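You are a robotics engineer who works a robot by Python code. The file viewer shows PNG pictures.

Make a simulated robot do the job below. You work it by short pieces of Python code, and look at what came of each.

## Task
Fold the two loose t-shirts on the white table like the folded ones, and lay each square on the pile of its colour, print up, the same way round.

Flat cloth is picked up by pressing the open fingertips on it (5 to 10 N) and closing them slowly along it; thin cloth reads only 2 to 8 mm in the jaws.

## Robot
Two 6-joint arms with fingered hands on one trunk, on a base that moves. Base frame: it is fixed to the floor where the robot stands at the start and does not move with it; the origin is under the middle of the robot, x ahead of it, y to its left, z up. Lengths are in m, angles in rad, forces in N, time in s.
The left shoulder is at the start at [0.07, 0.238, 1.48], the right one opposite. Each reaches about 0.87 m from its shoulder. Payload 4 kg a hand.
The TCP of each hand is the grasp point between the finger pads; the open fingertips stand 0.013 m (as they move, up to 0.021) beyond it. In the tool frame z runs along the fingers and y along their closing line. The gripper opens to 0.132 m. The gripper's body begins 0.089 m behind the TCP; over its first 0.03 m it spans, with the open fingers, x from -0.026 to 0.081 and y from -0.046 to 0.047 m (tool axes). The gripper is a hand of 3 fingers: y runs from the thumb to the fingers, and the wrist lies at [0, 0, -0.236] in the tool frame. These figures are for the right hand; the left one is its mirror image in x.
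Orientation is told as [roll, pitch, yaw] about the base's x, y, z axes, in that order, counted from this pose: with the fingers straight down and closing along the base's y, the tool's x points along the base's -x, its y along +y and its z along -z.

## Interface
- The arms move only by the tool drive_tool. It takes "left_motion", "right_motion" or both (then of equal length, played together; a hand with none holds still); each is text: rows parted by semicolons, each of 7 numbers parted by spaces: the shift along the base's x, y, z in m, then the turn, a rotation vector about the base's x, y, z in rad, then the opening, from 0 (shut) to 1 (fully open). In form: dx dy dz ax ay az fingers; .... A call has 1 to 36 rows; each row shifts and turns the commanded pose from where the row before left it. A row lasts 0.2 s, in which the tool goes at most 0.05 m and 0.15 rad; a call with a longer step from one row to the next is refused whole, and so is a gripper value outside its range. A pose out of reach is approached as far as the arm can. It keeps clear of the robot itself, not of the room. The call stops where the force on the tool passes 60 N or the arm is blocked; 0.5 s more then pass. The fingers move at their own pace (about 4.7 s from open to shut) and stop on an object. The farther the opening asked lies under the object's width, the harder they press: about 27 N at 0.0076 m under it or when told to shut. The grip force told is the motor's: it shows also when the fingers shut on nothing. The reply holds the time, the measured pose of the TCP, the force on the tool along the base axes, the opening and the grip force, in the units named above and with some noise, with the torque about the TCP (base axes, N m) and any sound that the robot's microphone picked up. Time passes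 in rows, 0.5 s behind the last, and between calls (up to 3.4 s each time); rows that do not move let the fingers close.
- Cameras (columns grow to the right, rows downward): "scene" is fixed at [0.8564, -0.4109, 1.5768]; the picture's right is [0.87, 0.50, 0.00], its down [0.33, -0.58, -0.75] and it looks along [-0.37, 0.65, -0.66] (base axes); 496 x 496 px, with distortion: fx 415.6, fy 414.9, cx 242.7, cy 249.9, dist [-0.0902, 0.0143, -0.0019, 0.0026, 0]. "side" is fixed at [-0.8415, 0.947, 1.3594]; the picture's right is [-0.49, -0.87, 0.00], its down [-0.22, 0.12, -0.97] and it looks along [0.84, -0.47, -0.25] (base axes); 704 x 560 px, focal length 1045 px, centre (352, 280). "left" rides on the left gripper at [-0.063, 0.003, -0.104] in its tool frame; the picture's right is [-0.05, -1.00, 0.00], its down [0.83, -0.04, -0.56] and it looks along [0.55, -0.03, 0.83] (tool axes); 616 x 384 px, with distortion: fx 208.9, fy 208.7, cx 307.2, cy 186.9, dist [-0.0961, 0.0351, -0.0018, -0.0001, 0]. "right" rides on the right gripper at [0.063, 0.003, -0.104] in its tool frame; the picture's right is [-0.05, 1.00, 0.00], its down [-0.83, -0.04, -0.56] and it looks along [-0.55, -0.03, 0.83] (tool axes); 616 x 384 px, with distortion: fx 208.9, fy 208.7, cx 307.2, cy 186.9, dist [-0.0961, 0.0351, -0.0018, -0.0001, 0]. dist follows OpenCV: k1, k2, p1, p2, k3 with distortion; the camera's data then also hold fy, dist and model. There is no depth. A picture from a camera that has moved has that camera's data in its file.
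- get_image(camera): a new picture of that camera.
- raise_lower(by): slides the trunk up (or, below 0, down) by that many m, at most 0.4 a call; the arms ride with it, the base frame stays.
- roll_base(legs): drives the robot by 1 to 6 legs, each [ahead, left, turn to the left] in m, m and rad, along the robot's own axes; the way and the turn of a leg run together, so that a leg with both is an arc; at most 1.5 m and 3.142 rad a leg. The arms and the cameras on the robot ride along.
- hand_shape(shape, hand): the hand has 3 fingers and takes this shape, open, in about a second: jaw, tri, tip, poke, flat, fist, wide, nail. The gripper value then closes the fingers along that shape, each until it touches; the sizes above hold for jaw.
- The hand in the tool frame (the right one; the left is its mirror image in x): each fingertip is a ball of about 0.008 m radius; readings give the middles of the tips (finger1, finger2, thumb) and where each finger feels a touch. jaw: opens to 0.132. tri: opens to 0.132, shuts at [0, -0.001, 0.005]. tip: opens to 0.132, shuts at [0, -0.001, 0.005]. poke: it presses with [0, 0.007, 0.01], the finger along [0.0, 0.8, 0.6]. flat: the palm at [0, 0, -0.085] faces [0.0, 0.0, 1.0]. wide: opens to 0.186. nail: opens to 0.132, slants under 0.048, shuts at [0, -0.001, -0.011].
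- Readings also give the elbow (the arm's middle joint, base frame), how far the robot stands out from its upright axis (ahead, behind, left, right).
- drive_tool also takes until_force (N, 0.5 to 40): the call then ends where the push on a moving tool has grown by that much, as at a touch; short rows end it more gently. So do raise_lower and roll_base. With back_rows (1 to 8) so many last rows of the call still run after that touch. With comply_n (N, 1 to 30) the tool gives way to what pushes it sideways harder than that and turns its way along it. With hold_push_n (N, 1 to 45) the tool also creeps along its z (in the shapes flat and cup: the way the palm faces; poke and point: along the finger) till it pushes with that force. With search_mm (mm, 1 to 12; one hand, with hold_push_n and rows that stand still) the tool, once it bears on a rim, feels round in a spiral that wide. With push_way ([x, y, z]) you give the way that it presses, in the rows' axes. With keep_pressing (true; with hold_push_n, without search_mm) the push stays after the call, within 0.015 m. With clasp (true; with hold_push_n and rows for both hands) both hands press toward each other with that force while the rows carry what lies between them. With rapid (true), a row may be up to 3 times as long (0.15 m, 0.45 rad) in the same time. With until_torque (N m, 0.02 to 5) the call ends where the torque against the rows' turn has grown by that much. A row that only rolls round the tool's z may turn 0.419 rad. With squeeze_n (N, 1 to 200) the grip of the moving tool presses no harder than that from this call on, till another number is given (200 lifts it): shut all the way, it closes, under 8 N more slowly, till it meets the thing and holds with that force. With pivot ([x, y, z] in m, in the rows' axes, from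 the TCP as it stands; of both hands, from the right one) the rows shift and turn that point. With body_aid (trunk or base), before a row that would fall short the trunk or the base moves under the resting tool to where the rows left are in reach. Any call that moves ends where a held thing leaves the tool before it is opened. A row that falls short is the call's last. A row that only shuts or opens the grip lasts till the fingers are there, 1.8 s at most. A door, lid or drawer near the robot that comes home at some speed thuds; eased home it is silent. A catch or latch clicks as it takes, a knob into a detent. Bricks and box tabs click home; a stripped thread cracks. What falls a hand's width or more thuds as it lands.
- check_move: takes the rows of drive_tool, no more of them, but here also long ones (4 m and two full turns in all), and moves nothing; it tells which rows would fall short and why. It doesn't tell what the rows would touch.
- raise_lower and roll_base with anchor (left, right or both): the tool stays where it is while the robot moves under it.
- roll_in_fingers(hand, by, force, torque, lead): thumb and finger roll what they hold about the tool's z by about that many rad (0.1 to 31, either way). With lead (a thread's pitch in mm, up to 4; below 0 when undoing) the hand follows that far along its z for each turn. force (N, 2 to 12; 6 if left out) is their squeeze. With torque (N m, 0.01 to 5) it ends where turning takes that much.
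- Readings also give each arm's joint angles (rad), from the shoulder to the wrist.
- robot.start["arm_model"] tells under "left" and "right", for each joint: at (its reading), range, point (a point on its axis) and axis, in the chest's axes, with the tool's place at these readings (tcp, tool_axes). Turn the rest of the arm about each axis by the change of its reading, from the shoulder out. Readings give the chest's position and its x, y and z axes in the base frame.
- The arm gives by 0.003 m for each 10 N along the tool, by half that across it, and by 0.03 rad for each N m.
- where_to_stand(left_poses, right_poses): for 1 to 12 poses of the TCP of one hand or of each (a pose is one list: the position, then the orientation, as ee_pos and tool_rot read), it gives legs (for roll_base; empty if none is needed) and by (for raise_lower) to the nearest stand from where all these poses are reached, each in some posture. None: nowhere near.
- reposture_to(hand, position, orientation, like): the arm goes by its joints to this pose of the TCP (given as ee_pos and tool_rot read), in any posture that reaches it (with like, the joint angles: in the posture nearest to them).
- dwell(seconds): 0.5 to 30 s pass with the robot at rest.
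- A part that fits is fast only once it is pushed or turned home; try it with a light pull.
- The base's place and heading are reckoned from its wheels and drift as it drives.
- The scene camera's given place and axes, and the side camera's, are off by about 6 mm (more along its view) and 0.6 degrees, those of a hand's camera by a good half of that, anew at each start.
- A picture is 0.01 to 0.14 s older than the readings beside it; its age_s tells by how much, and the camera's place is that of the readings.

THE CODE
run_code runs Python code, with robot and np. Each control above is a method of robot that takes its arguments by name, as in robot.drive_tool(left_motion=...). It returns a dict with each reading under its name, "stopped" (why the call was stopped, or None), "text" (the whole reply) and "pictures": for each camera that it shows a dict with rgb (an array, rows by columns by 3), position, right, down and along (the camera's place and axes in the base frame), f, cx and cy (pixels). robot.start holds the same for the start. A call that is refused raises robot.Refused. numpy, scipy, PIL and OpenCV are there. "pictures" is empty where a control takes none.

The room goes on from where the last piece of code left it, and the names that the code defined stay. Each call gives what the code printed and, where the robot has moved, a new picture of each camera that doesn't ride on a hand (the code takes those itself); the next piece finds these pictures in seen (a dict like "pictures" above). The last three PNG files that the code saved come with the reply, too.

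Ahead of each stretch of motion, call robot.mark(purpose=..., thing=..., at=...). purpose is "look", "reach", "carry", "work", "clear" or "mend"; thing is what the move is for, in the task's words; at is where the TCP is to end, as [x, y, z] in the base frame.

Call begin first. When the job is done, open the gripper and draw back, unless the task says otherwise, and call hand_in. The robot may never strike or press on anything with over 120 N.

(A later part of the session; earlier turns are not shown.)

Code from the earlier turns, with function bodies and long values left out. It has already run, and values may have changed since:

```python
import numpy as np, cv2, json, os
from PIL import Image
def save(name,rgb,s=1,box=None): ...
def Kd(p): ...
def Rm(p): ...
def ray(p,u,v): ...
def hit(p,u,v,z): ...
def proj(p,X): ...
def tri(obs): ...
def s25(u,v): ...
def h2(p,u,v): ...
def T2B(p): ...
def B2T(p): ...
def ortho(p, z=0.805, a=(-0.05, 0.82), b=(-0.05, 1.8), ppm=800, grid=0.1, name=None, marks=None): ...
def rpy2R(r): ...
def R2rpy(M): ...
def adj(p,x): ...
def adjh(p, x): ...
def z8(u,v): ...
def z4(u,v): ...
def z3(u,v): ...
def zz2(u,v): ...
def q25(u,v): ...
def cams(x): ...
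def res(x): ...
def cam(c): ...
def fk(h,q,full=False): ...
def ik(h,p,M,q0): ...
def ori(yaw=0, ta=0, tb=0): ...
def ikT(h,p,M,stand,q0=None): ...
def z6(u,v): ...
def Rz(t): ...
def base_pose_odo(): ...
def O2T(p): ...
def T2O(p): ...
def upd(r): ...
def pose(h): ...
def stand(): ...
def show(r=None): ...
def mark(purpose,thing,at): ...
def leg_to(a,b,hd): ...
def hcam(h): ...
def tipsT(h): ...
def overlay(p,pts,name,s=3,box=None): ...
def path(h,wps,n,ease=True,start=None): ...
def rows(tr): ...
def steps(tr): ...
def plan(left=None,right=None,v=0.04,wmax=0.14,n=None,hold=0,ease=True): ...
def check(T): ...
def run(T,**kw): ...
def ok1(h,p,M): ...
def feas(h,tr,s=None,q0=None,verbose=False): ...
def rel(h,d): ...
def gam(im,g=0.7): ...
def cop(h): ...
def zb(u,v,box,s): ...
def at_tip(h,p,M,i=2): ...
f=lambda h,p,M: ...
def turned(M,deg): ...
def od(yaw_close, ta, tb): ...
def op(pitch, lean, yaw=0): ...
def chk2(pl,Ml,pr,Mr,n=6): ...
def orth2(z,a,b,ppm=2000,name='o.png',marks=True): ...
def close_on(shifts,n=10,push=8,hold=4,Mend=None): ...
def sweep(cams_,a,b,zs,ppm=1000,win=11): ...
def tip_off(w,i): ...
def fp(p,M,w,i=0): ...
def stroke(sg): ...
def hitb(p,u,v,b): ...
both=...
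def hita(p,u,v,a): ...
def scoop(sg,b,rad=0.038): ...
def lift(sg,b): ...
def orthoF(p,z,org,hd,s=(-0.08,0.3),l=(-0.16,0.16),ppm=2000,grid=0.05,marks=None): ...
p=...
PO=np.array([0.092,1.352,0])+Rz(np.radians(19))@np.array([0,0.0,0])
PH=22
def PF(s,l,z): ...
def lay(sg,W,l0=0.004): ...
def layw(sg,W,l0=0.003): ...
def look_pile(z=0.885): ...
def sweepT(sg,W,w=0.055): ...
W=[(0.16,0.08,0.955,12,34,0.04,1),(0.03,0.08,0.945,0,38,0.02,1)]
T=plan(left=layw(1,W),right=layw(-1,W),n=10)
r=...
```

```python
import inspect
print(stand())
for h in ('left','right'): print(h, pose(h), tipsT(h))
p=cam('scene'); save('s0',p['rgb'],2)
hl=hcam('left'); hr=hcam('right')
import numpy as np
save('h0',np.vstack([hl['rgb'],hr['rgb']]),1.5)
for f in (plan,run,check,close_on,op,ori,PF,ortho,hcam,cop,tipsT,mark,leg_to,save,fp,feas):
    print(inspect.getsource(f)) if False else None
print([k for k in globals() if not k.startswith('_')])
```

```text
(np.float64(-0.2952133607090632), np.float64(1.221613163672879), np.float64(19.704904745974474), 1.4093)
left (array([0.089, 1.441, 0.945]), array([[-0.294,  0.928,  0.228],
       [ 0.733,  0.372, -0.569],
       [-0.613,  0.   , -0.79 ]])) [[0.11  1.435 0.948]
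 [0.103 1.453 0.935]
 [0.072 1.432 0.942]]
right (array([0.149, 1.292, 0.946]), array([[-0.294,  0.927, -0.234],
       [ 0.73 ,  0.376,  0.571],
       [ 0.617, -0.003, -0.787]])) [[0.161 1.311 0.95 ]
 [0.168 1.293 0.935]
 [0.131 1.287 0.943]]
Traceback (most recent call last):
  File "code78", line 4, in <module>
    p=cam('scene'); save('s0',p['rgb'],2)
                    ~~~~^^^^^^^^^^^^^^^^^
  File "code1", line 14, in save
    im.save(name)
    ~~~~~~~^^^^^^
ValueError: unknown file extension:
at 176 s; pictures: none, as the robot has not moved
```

```python
p=cam('scene'); save('s0.png',p['rgb'],2)
hl=hcam('left'); hr=hcam('right')
save('h0.png',np.vstack([hl['rgb'],hr['rgb']]),1.5)
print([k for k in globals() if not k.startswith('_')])
import inspect
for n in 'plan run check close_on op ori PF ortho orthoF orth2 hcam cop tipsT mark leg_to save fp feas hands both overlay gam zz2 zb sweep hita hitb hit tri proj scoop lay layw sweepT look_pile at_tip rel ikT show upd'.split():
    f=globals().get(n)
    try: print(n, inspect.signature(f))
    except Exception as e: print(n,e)
```

```text
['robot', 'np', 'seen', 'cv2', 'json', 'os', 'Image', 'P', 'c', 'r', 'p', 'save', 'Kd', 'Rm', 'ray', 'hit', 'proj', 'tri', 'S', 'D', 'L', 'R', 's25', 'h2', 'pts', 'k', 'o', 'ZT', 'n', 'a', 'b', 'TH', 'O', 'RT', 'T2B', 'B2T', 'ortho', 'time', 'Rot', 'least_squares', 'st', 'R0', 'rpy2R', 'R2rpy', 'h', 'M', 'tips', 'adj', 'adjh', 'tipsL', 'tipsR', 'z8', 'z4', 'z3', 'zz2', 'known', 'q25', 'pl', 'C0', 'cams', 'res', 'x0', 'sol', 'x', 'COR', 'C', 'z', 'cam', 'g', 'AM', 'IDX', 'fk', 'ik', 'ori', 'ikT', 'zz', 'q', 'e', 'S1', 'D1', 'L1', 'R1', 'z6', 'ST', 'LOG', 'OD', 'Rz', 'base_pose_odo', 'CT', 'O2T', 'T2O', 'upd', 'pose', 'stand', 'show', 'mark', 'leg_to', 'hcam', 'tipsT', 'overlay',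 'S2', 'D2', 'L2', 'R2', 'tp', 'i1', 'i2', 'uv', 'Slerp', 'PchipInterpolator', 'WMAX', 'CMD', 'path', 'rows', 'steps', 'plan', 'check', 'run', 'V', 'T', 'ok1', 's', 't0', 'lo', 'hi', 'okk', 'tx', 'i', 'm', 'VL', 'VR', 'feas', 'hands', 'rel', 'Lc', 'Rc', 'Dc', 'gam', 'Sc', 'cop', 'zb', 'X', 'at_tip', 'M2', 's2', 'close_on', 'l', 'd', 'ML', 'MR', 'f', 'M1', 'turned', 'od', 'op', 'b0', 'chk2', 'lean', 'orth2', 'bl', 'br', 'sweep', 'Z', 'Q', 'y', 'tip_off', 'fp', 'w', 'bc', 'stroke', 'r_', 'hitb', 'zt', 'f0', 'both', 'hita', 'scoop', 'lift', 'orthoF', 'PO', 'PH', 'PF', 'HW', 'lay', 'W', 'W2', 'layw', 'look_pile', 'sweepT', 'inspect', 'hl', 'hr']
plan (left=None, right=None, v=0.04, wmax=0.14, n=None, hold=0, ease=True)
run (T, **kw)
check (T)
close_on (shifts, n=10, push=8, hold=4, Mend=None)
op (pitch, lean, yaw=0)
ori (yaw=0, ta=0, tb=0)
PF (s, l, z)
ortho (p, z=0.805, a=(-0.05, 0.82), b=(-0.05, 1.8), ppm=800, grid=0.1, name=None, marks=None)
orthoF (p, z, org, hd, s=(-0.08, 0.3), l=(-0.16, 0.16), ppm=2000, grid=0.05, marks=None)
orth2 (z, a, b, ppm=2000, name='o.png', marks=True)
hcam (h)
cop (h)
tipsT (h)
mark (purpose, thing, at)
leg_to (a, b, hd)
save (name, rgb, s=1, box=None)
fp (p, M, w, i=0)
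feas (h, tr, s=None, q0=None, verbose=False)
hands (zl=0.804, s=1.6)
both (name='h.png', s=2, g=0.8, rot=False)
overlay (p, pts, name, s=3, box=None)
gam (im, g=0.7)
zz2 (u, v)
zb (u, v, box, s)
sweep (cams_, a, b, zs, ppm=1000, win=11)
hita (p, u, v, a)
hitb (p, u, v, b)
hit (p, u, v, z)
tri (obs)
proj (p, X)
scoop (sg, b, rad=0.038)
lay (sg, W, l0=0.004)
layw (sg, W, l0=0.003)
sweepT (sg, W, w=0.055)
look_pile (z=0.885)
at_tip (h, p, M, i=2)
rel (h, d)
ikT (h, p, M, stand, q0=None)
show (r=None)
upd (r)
at 176 s; pictures: s0.png, h0.png
```

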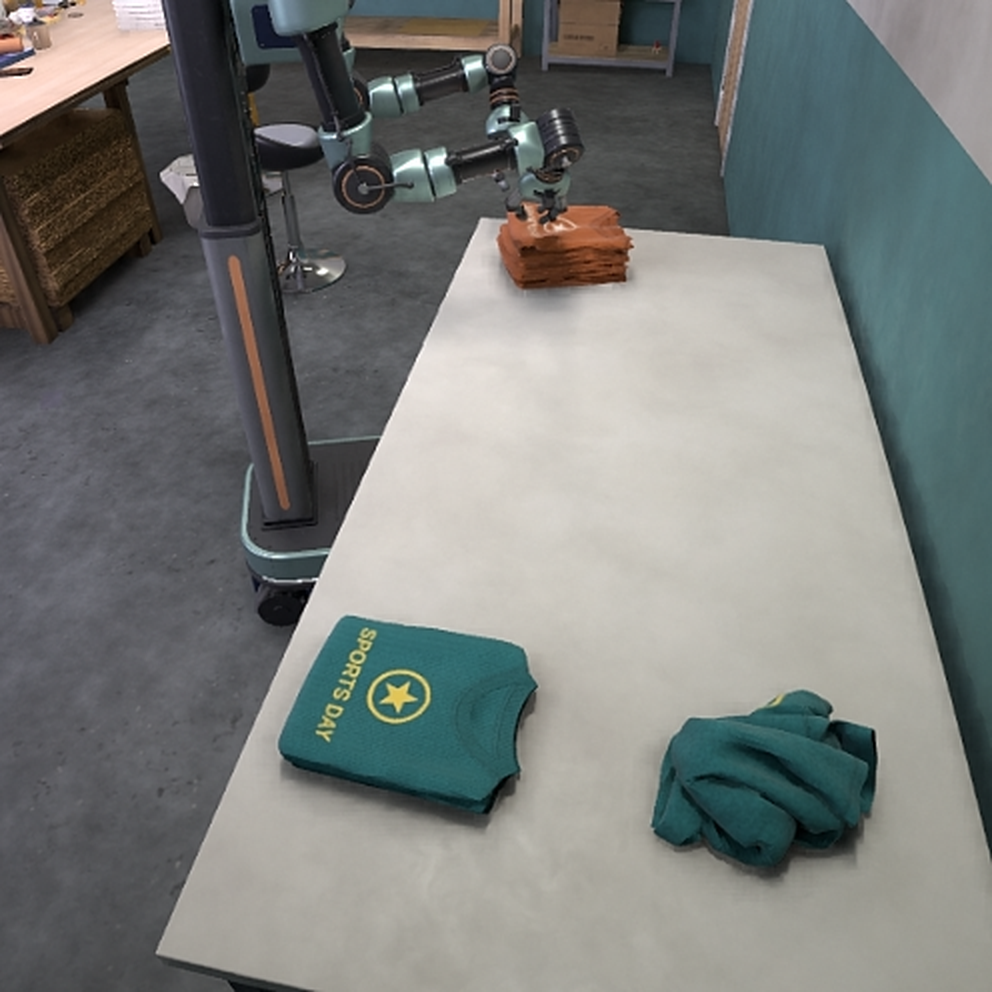

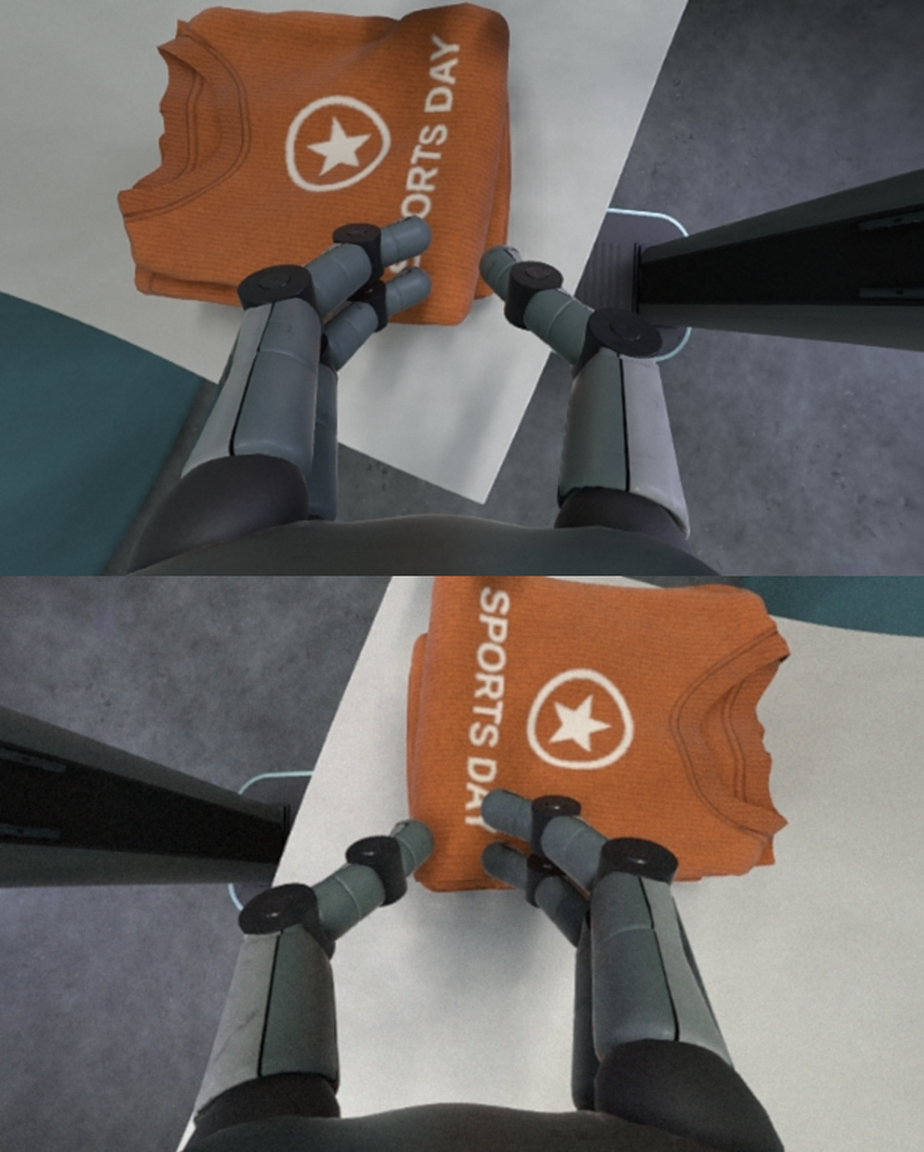

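```python
p=cam('scene'); save('s0.png',p['rgb'],9,(235,85,335,160))
save('s1.png',gam(p['rgb']),8,(315,330,450,445))
q=cam('side'); save('s2.png',q['rgb'],1.6)
```

```text
at 176 s; pictures: s0.png, s1.png, s2.png
```

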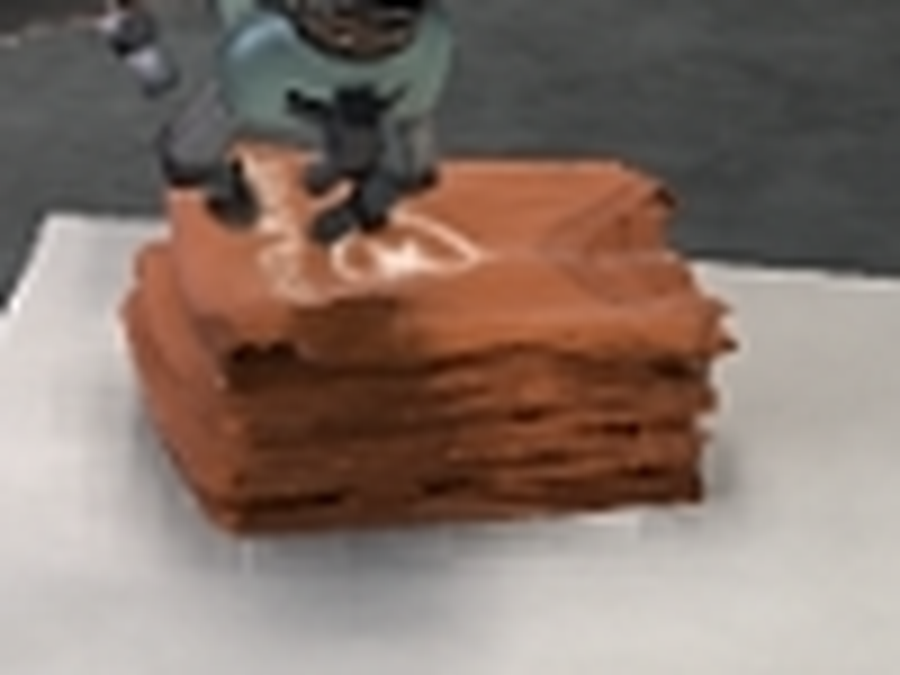

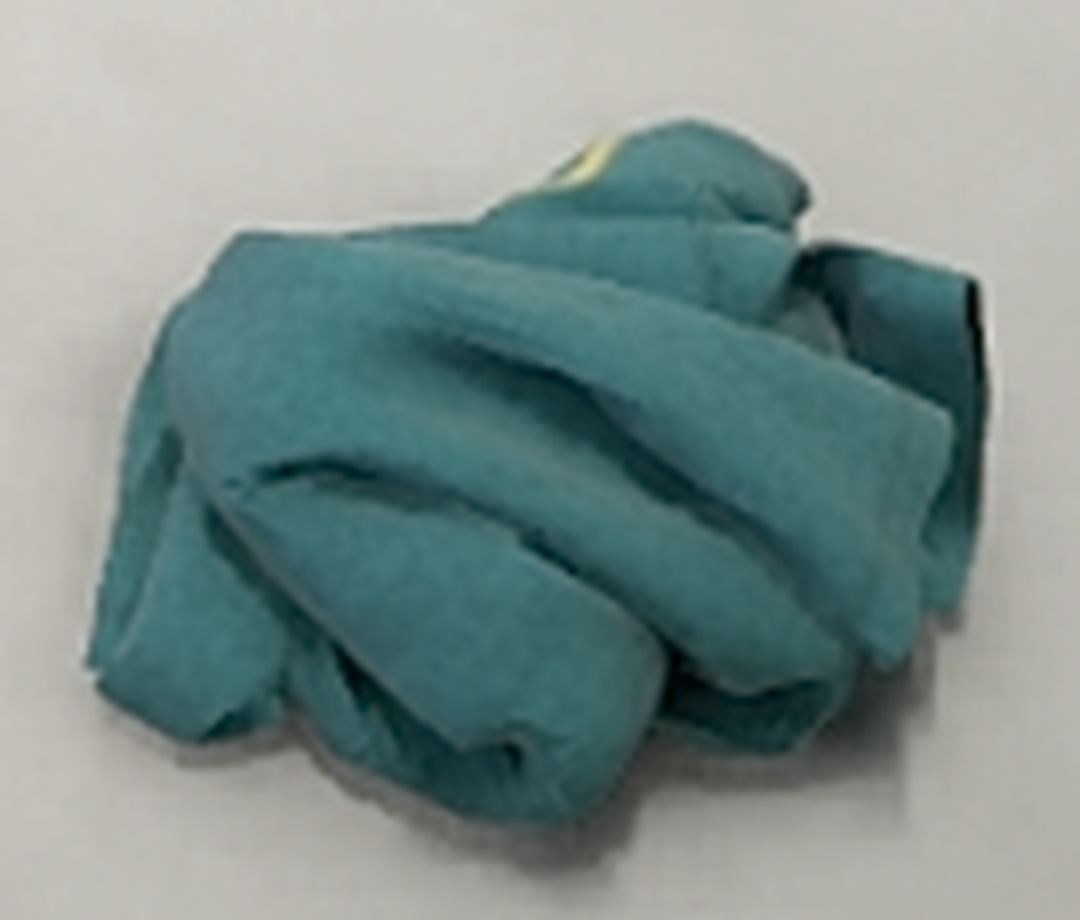

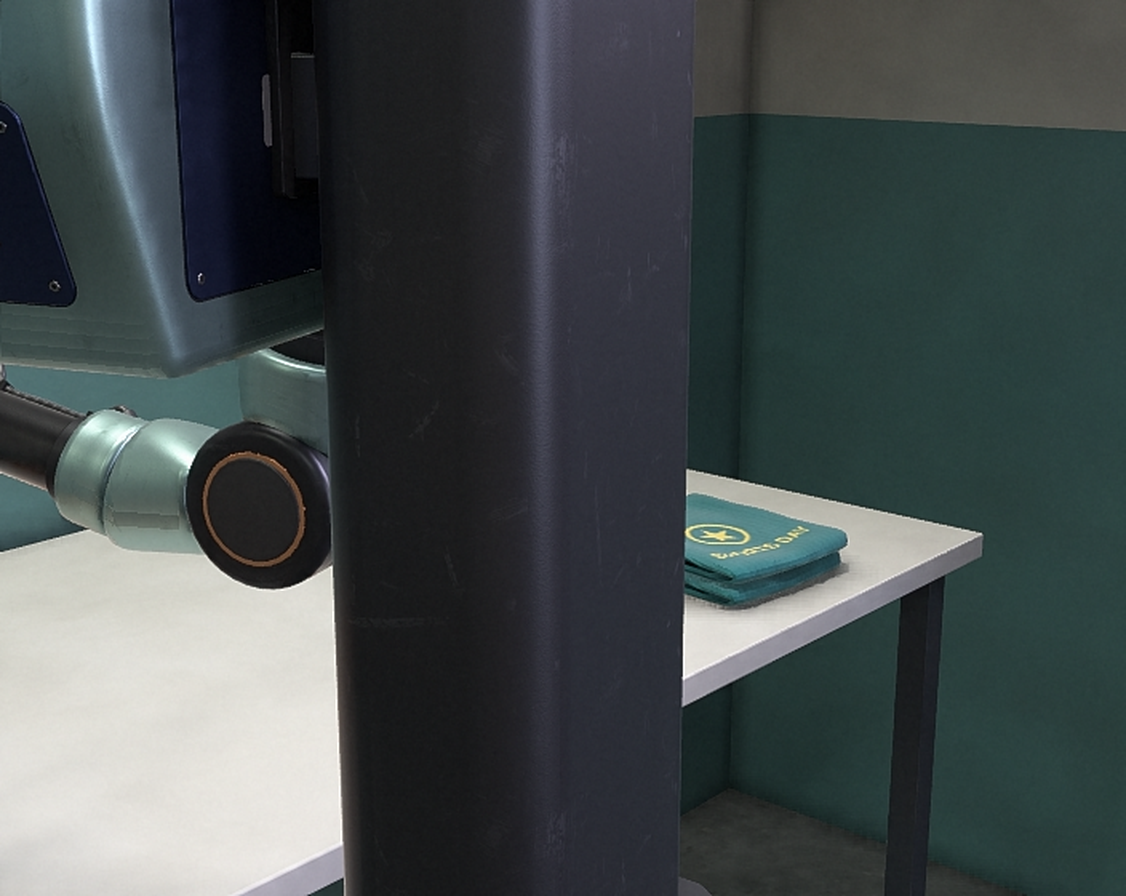

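```python
ML=op(0,-38,22); MR=op(0,38,22)
T=plan(left=[(PF(0.04,0.07,0.915),ML,0.012),(PF(0.036,0.068,0.893),ML,0.012)],right=[(PF(0.035,-0.07,0.915),MR,0.012),(PF(0.032,-0.068,0.893),MR,0.012)],n=7,hold=1)
c=check(T)
print(c if not isinstance(c,dict) else c['text'][:400])
```

```text
8 rows: every row is in reach
left fingertips at the last pose, as now bent (base frame): [[0.105, 1.047, 0.897], [0.094, 1.061, 0.882], [0.072, 1.03, 0.89]]
right fingertips at the last pose, as now bent (base frame): [[0.176, 0.962, 0.896], [0.189, 0.948, 0.881], [0.156, 0.931, 0.889]]
every row is in reach
left fingertips at the last pose, as now bent (base frame): [[0.105, 1.047, 0.897], [0.094, 1.061, 0.882], [0.072, 1.03, 0.89]]
right fingertips at the last pose, as now bent (base frame): [[0.176, 0.962, 0.896], [0.189, 0.948, 0.881], [0.156, 0.931, 0.889]]
at 176 s; pictures: scene, side
```

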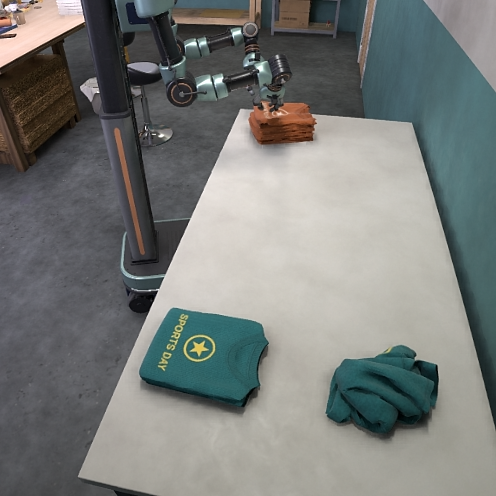

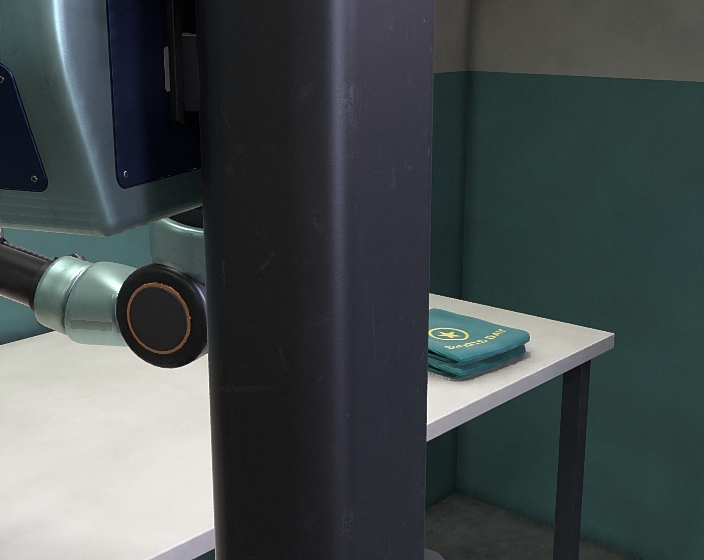

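```python
mark('work','orange t-shirt: pat the fold flat',PF(0.034,0,0.893))
r=run(T,until_force=5); show(r)
T=plan(left=[(PF(0.034,0.072,0.92),ML,0.012),(PF(0.02,0.10,0.975),op(4,-34,22),0.02)],right=[(PF(0.03,-0.072,0.92),MR,0.012),(PF(0.02,-0.10,0.975),op(4,34,22),0.02)],n=6)
c=check(T)
mark('clear','orange t-shirt',PF(0.02,0,0.975))
r=run(T); show(r)
p=cam('scene'); save('s0.png',p['rgb'],9,(235,85,335,160))
hl=hcam('left'); hr=hcam('right')
save('h0.png',np.vstack([hl['rgb'],hr['rgb']]),1.5)
```

```text
left [0.099 1.428 0.894] rpy [ -0. -38. -68.] w 0.0123 gf 0.1 F [ 0.412 -1.527 -0.2  ]
right [0.148 1.301 0.893] rpy [ -0.  38. -68.] w 0.0127 gf 0.0 F [-0.228 -0.343  0.7  ]
stand [-0.295  1.222 19.705  1.409] t 179.2
left [0.099 1.428 0.894] rpy [ -0. -38. -68.] w 0.0123 gf 0.1 F [ 0.412 -1.527 -0.2  ]
right [0.148 1.301 0.893] rpy [ -0.  38. -68.] w 0.0127 gf 0.0 F [-0.228 -0.343  0.7  ]
stand [-0.295  1.222 19.705  1.409] t 179.2
6 rows: every row is in reach
left fingertips at the last pose, as now bent (base frame): [[0.071, 1.058, 0.978], [0.058, 1.074, 0.964], [0.042, 1.047, 0.97]]
right fingertips at the last pose, as now bent (base frame): [[0.185, 0.927, 0.978], [0.199, 0.913, 0.964], [0.171, 0.9, 0.97]]
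left [0.074 1.452 0.974] rpy [  5. -34. -70.] w 0.0195 gf 0.0 F [ 0.156 -1.648 -0.8  ]
right [0.148 1.266 0.974] rpy [  5.  34. -66.] w 0.0186 gf 0.0 F [-0.256 -0.121 -0.1  ]
stand [-0.295  1.222 19.705  1.409] t 181.3
left [0.074 1.452 0.974] rpy [  5. -34. -70.] w 0.0195 gf 0.0 F [ 0.156 -1.648 -0.8  ]
right [0.148 1.266 0.974] rpy [  5.  34. -66.] w 0.0186 gf 0.0 F [-0.256 -0.121 -0.1  ]
stand [-0.295  1.222 19.705  1.409] t 181.3
at 181 s; pictures: scene, side, s0.png, h0.png
```

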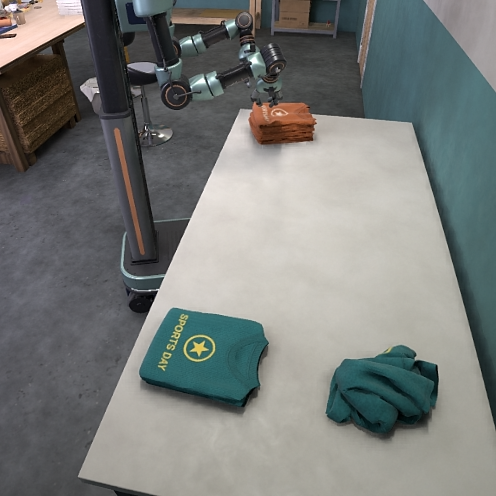

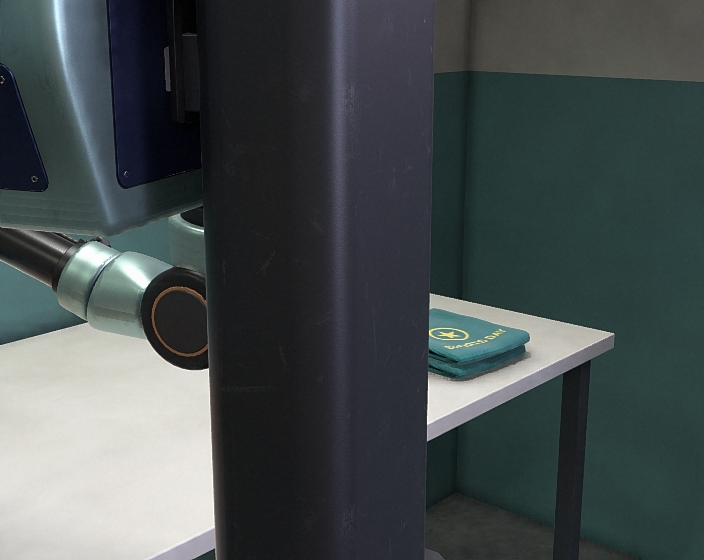

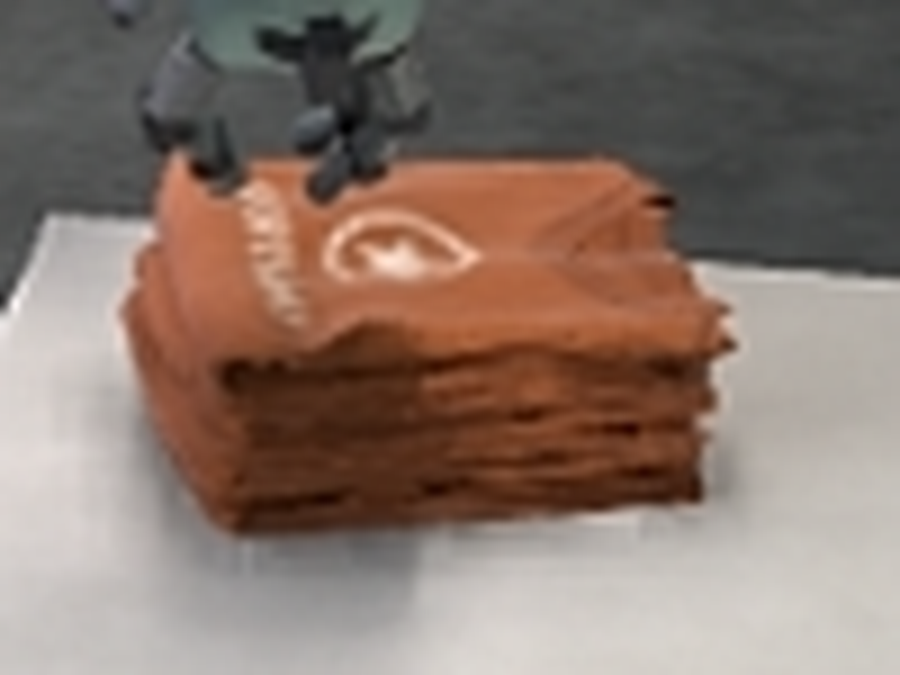

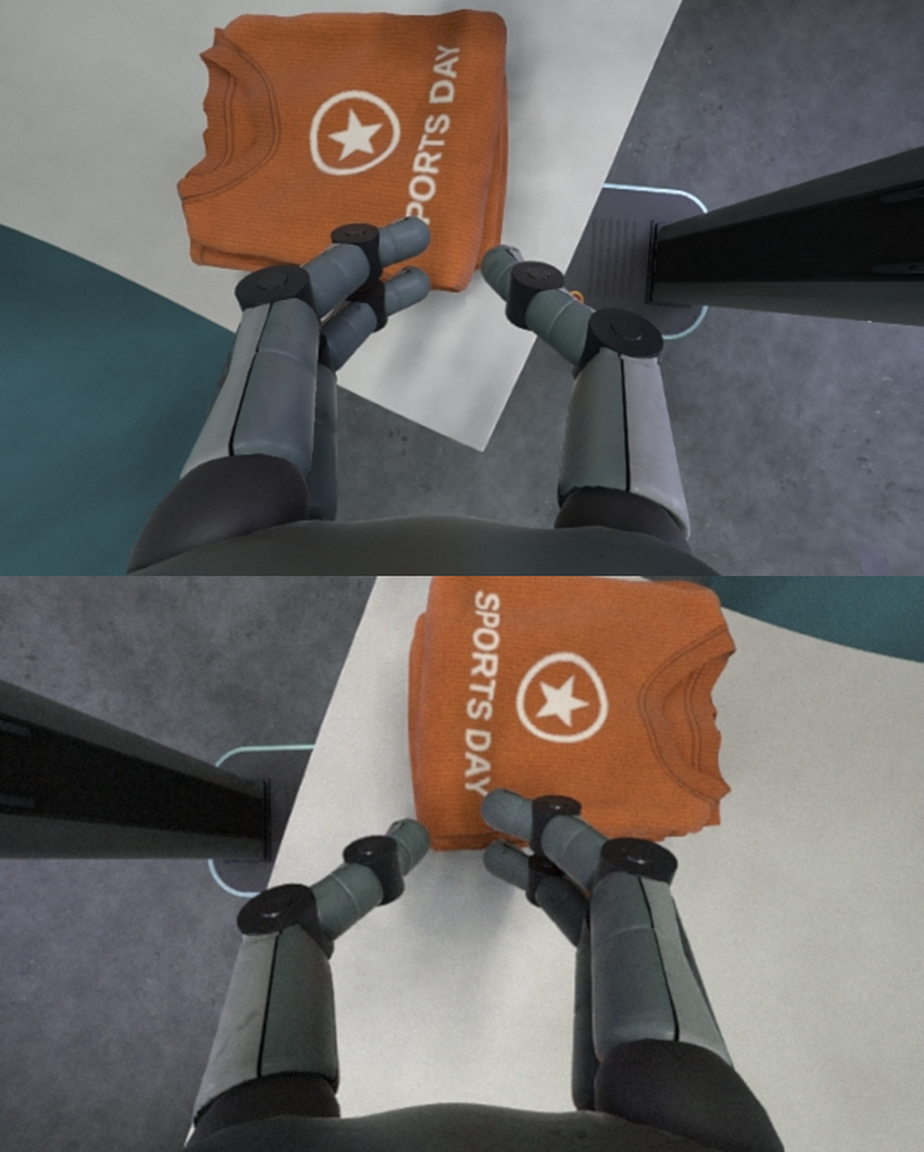

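```python
mark('reach','teal t-shirt',(0.35,0.36,0.975))
lg=leg_to(-0.09,0.37,0); print(lg)
r=robot.roll_base(legs=[lg]); upd(r); show(r); print(r['stopped'])
hl=hcam('left'); hr=hcam('right')
save('h0.png',np.vstack([hl['rgb'],hr['rgb']]),1.5)
q=cam('side'); save('s2.png',q['rgb'],1.6)
```

```text
[0.05674520996634456, -0.8784906800125581, -0.34391546660911143]
left [0.336 0.468 0.975] rpy [  5. -34. -91.] w 0.0195 gf 0.1 F [-0.443 -1.541 -1.1  ]
right [0.341 0.268 0.974] rpy [  5.  34. -86.] w 0.0186 gf 0.0 F [-0.639 -0.303 -0.1  ]
stand [-0.09   0.378 -0.578  1.409] t 186.4
None
at 186 s; pictures: scene, side, h0.png, s2.png
```

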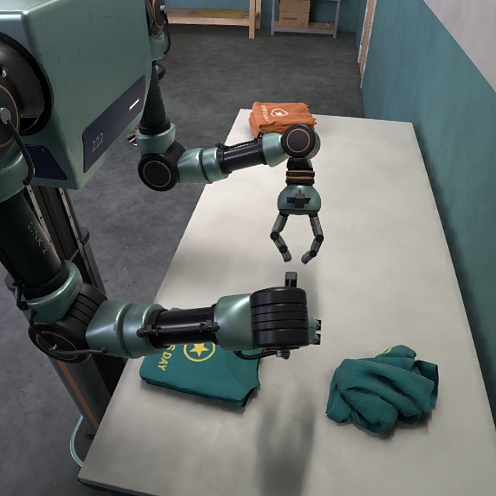

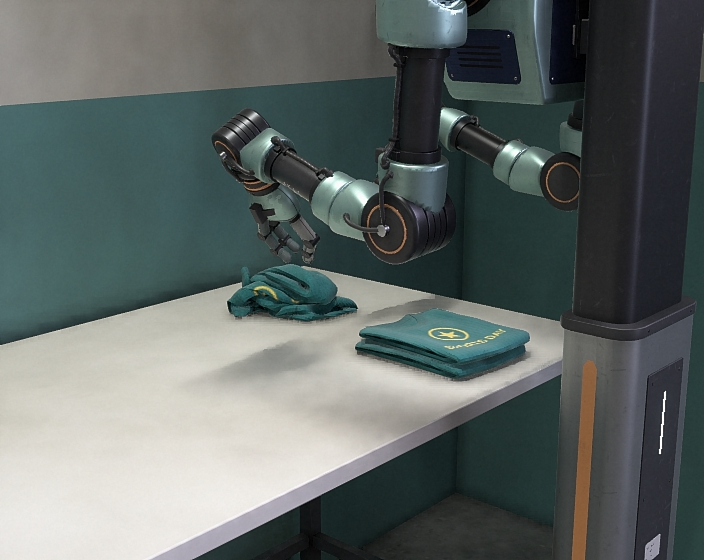

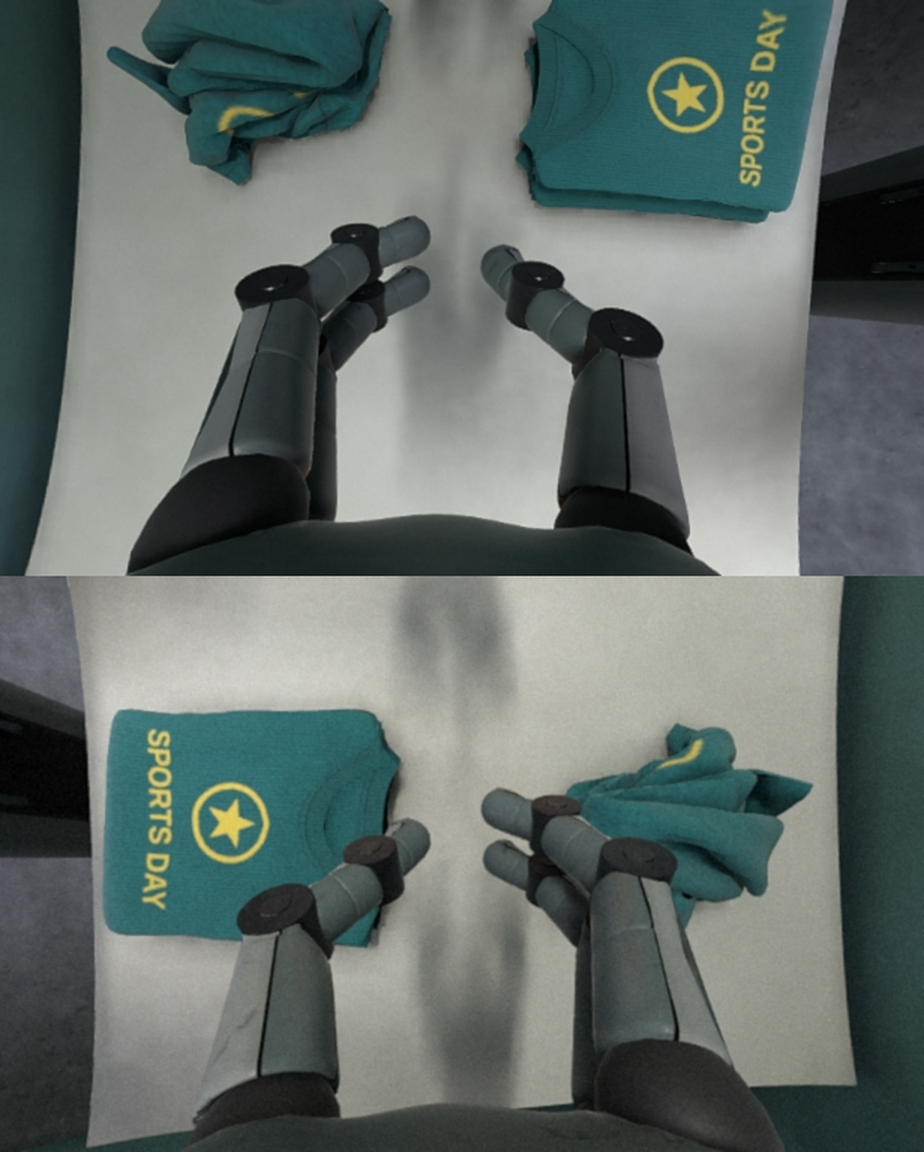

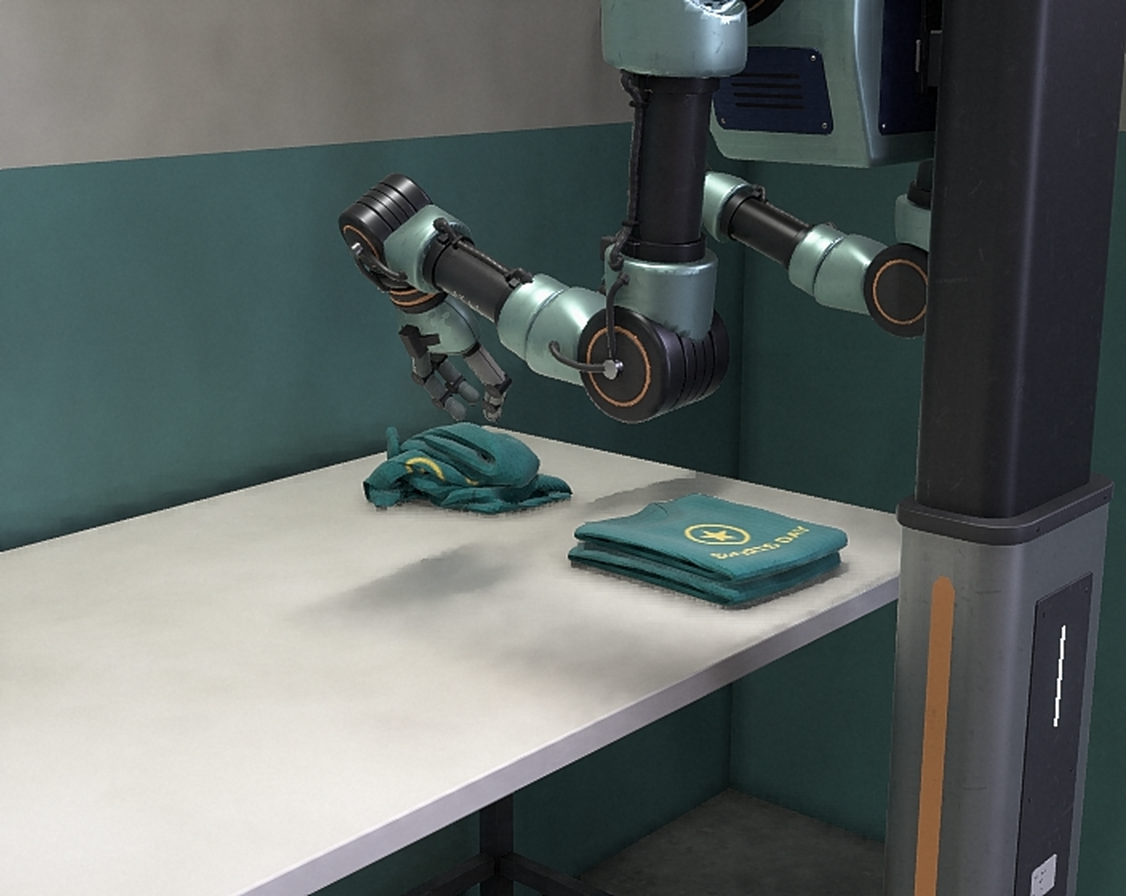

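```python
Sc=cam('scene'); Dc=cam('side'); Lc=hcam('left'); Rc=hcam('right')
def avg(name,n=6):
    f=(lambda: cam(name)) if name in('scene','side') else (lambda: hcam(name))
    p=f(); acc=p['rgb'].astype(float)
    for i in range(n-1): acc+=f()['rgb']
    p=dict(p); p['rgb']=(acc/n).round().astype(np.uint8); return p
def enh(im,lo=15,hi=150):
    g=im[...,1].astype(float)
    x=np.clip((g-lo)/(hi-lo),0,1)**0.8*255
    out=np.dstack([x,x,x])
    yel=(im[...,0].astype(int)-im[...,2]>35)
    out[yel]=[255,220,0]
    return out.astype(np.uint8)
Sc=avg('scene'); Dc=avg('side'); Lc=avg('left'); Rc=avg('right')
save('a.png',gam(Dc['rgb']),7,(215,250,370,335))
save('b.png',gam(Lc['rgb']),5,(60,0,280,135))
save('c.png',gam(Rc['rgb']),6,(370,85,555,245))
print(B2T(hit(Rc,153,164,0.836)), B2T(hit(Lc,457,63,0.836)))
```

```text
[0.158 0.295 0.836] [0.159 0.297 0.836]
at 186 s; pictures: a.png, b.png, c.png
```

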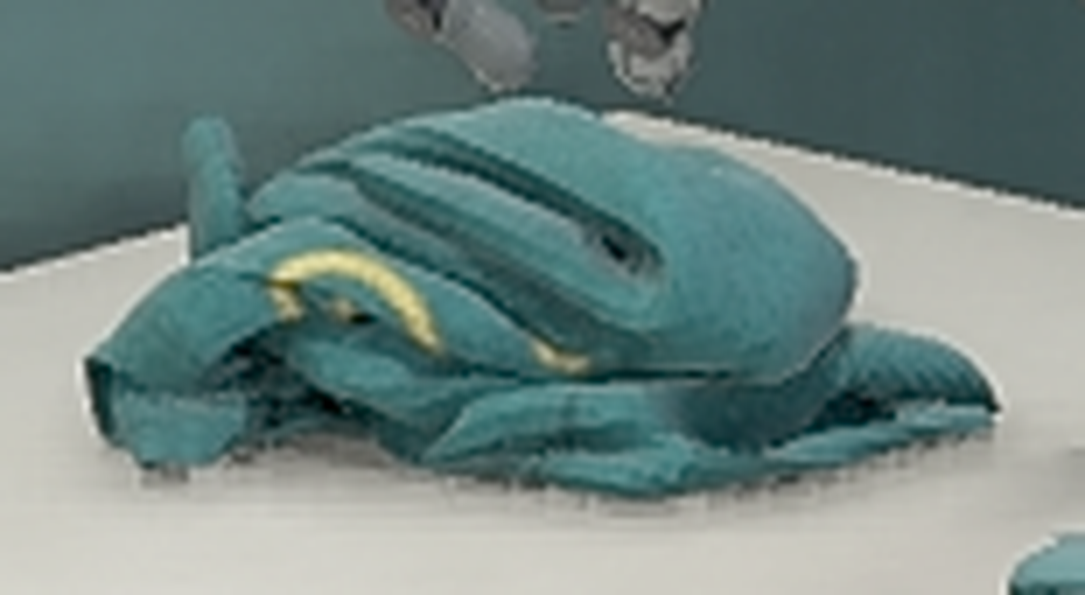

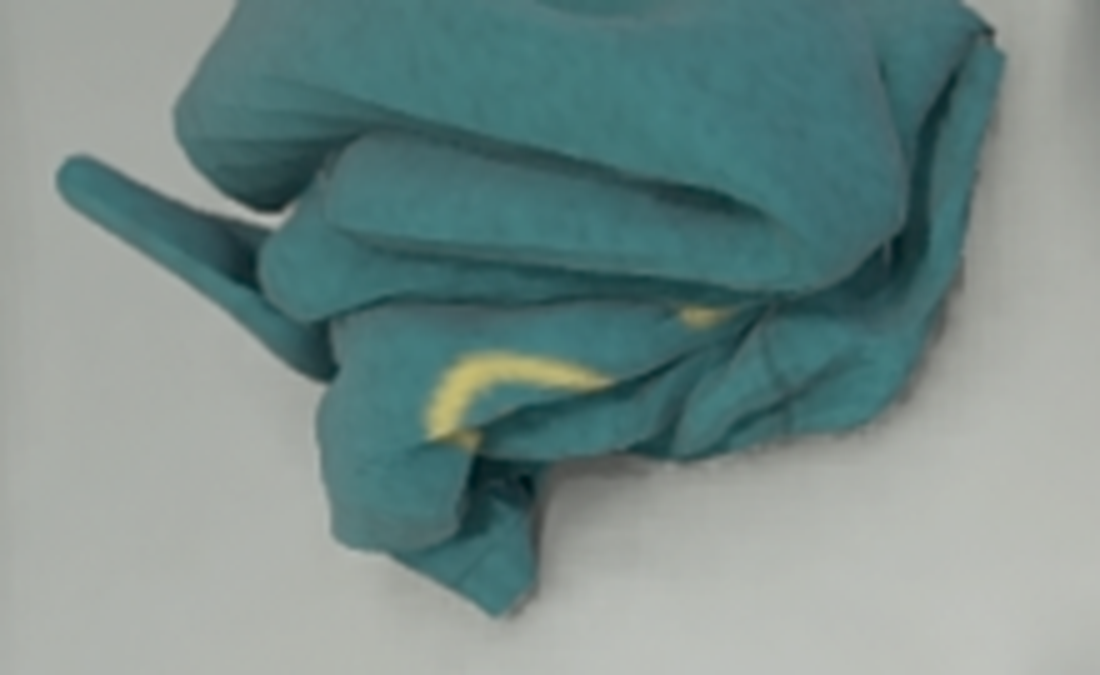

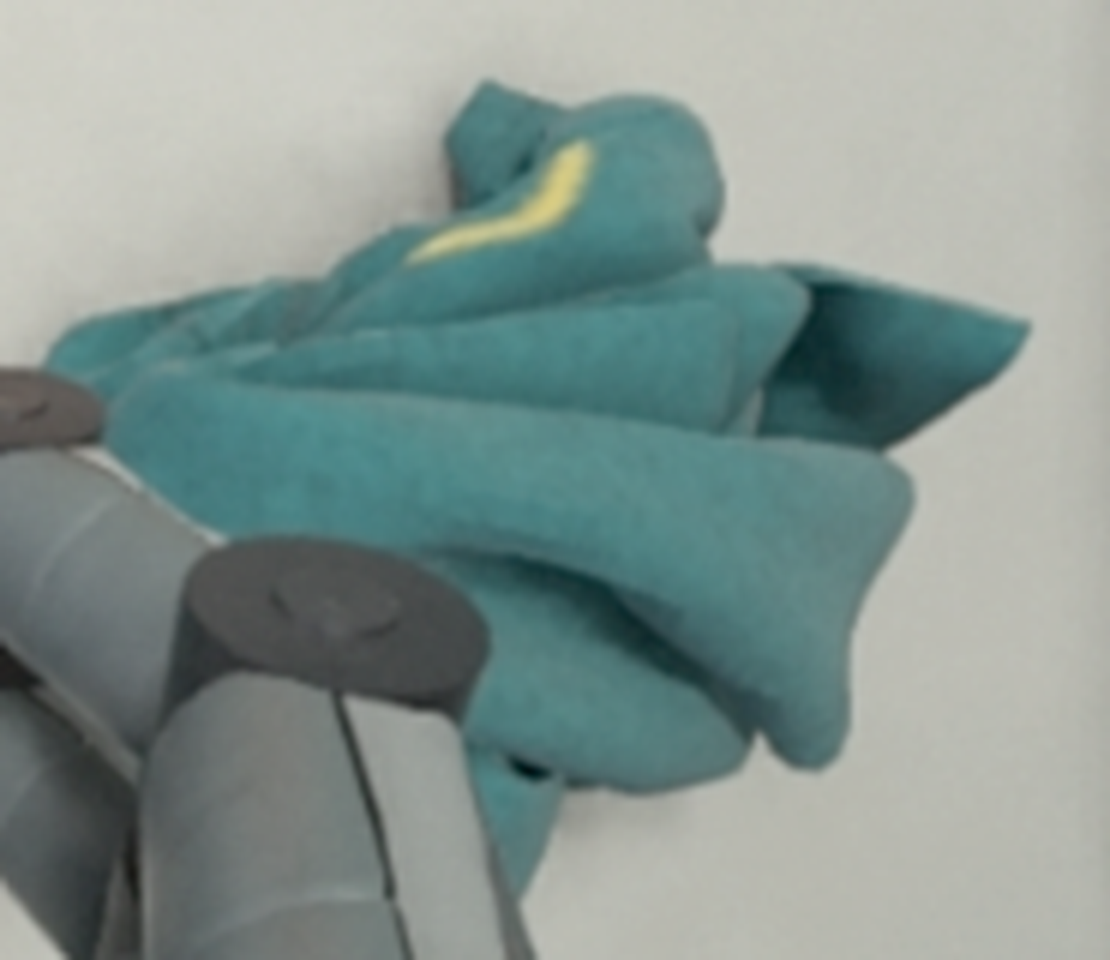

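```python
def clahe(im,box,s,clip=4,sharp=1.2,tile=3):
    x0,y0,x1,y1=box
    c=im[y0:y1,x0:x1].astype(np.float32)
    g=c[...,1]*0.6+c[...,2]*0.4
    g=cv2.resize(g,None,fx=s,fy=s,interpolation=cv2.INTER_CUBIC)
    cc=cv2.resize(c,None,fx=s,fy=s,interpolation=cv2.INTER_CUBIC)
    lg=np.log(np.maximum(g,3))
    hp=lg-cv2.GaussianBlur(lg,(0,0),2.0*s)
    lp=lg-np.median(lg)
    out=128+lp*70+hp*clip*100
    out=np.clip(out,0,255)
    o=np.dstack([out]*3)
    yel=(cc[...,0]-cc[...,2]>35)
    o[yel]=[255,220,0]
    return o.astype(np.uint8)
def avgf(name,n=12):
    f=(lambda: cam(name)) if name in('scene','side') else (lambda: hcam(name))
    p=f(); acc=p['rgb'].astype(float)
    for i in range(n-1): acc+=f()['rgb']
    p=dict(p); p['f32']=(acc/n).astype(np.float32); p['rgb']=(acc/n).round().astype(np.uint8); return p
Sc=avgf('scene'); Lc=avgf('left'); Rc=avgf('right')
Image.fromarray(clahe(Sc['f32'],(315,330,450,445),8,3)).save('a.png')
Image.fromarray(clahe(Lc['f32'],(60,0,280,135),5,3)).save('b.png')
Image.fromarray(clahe(Rc['f32'],(370,85,555,245),6,3)).save('c.png')
```

```text
at 186 s; pictures: a.png, b.png, c.png
```

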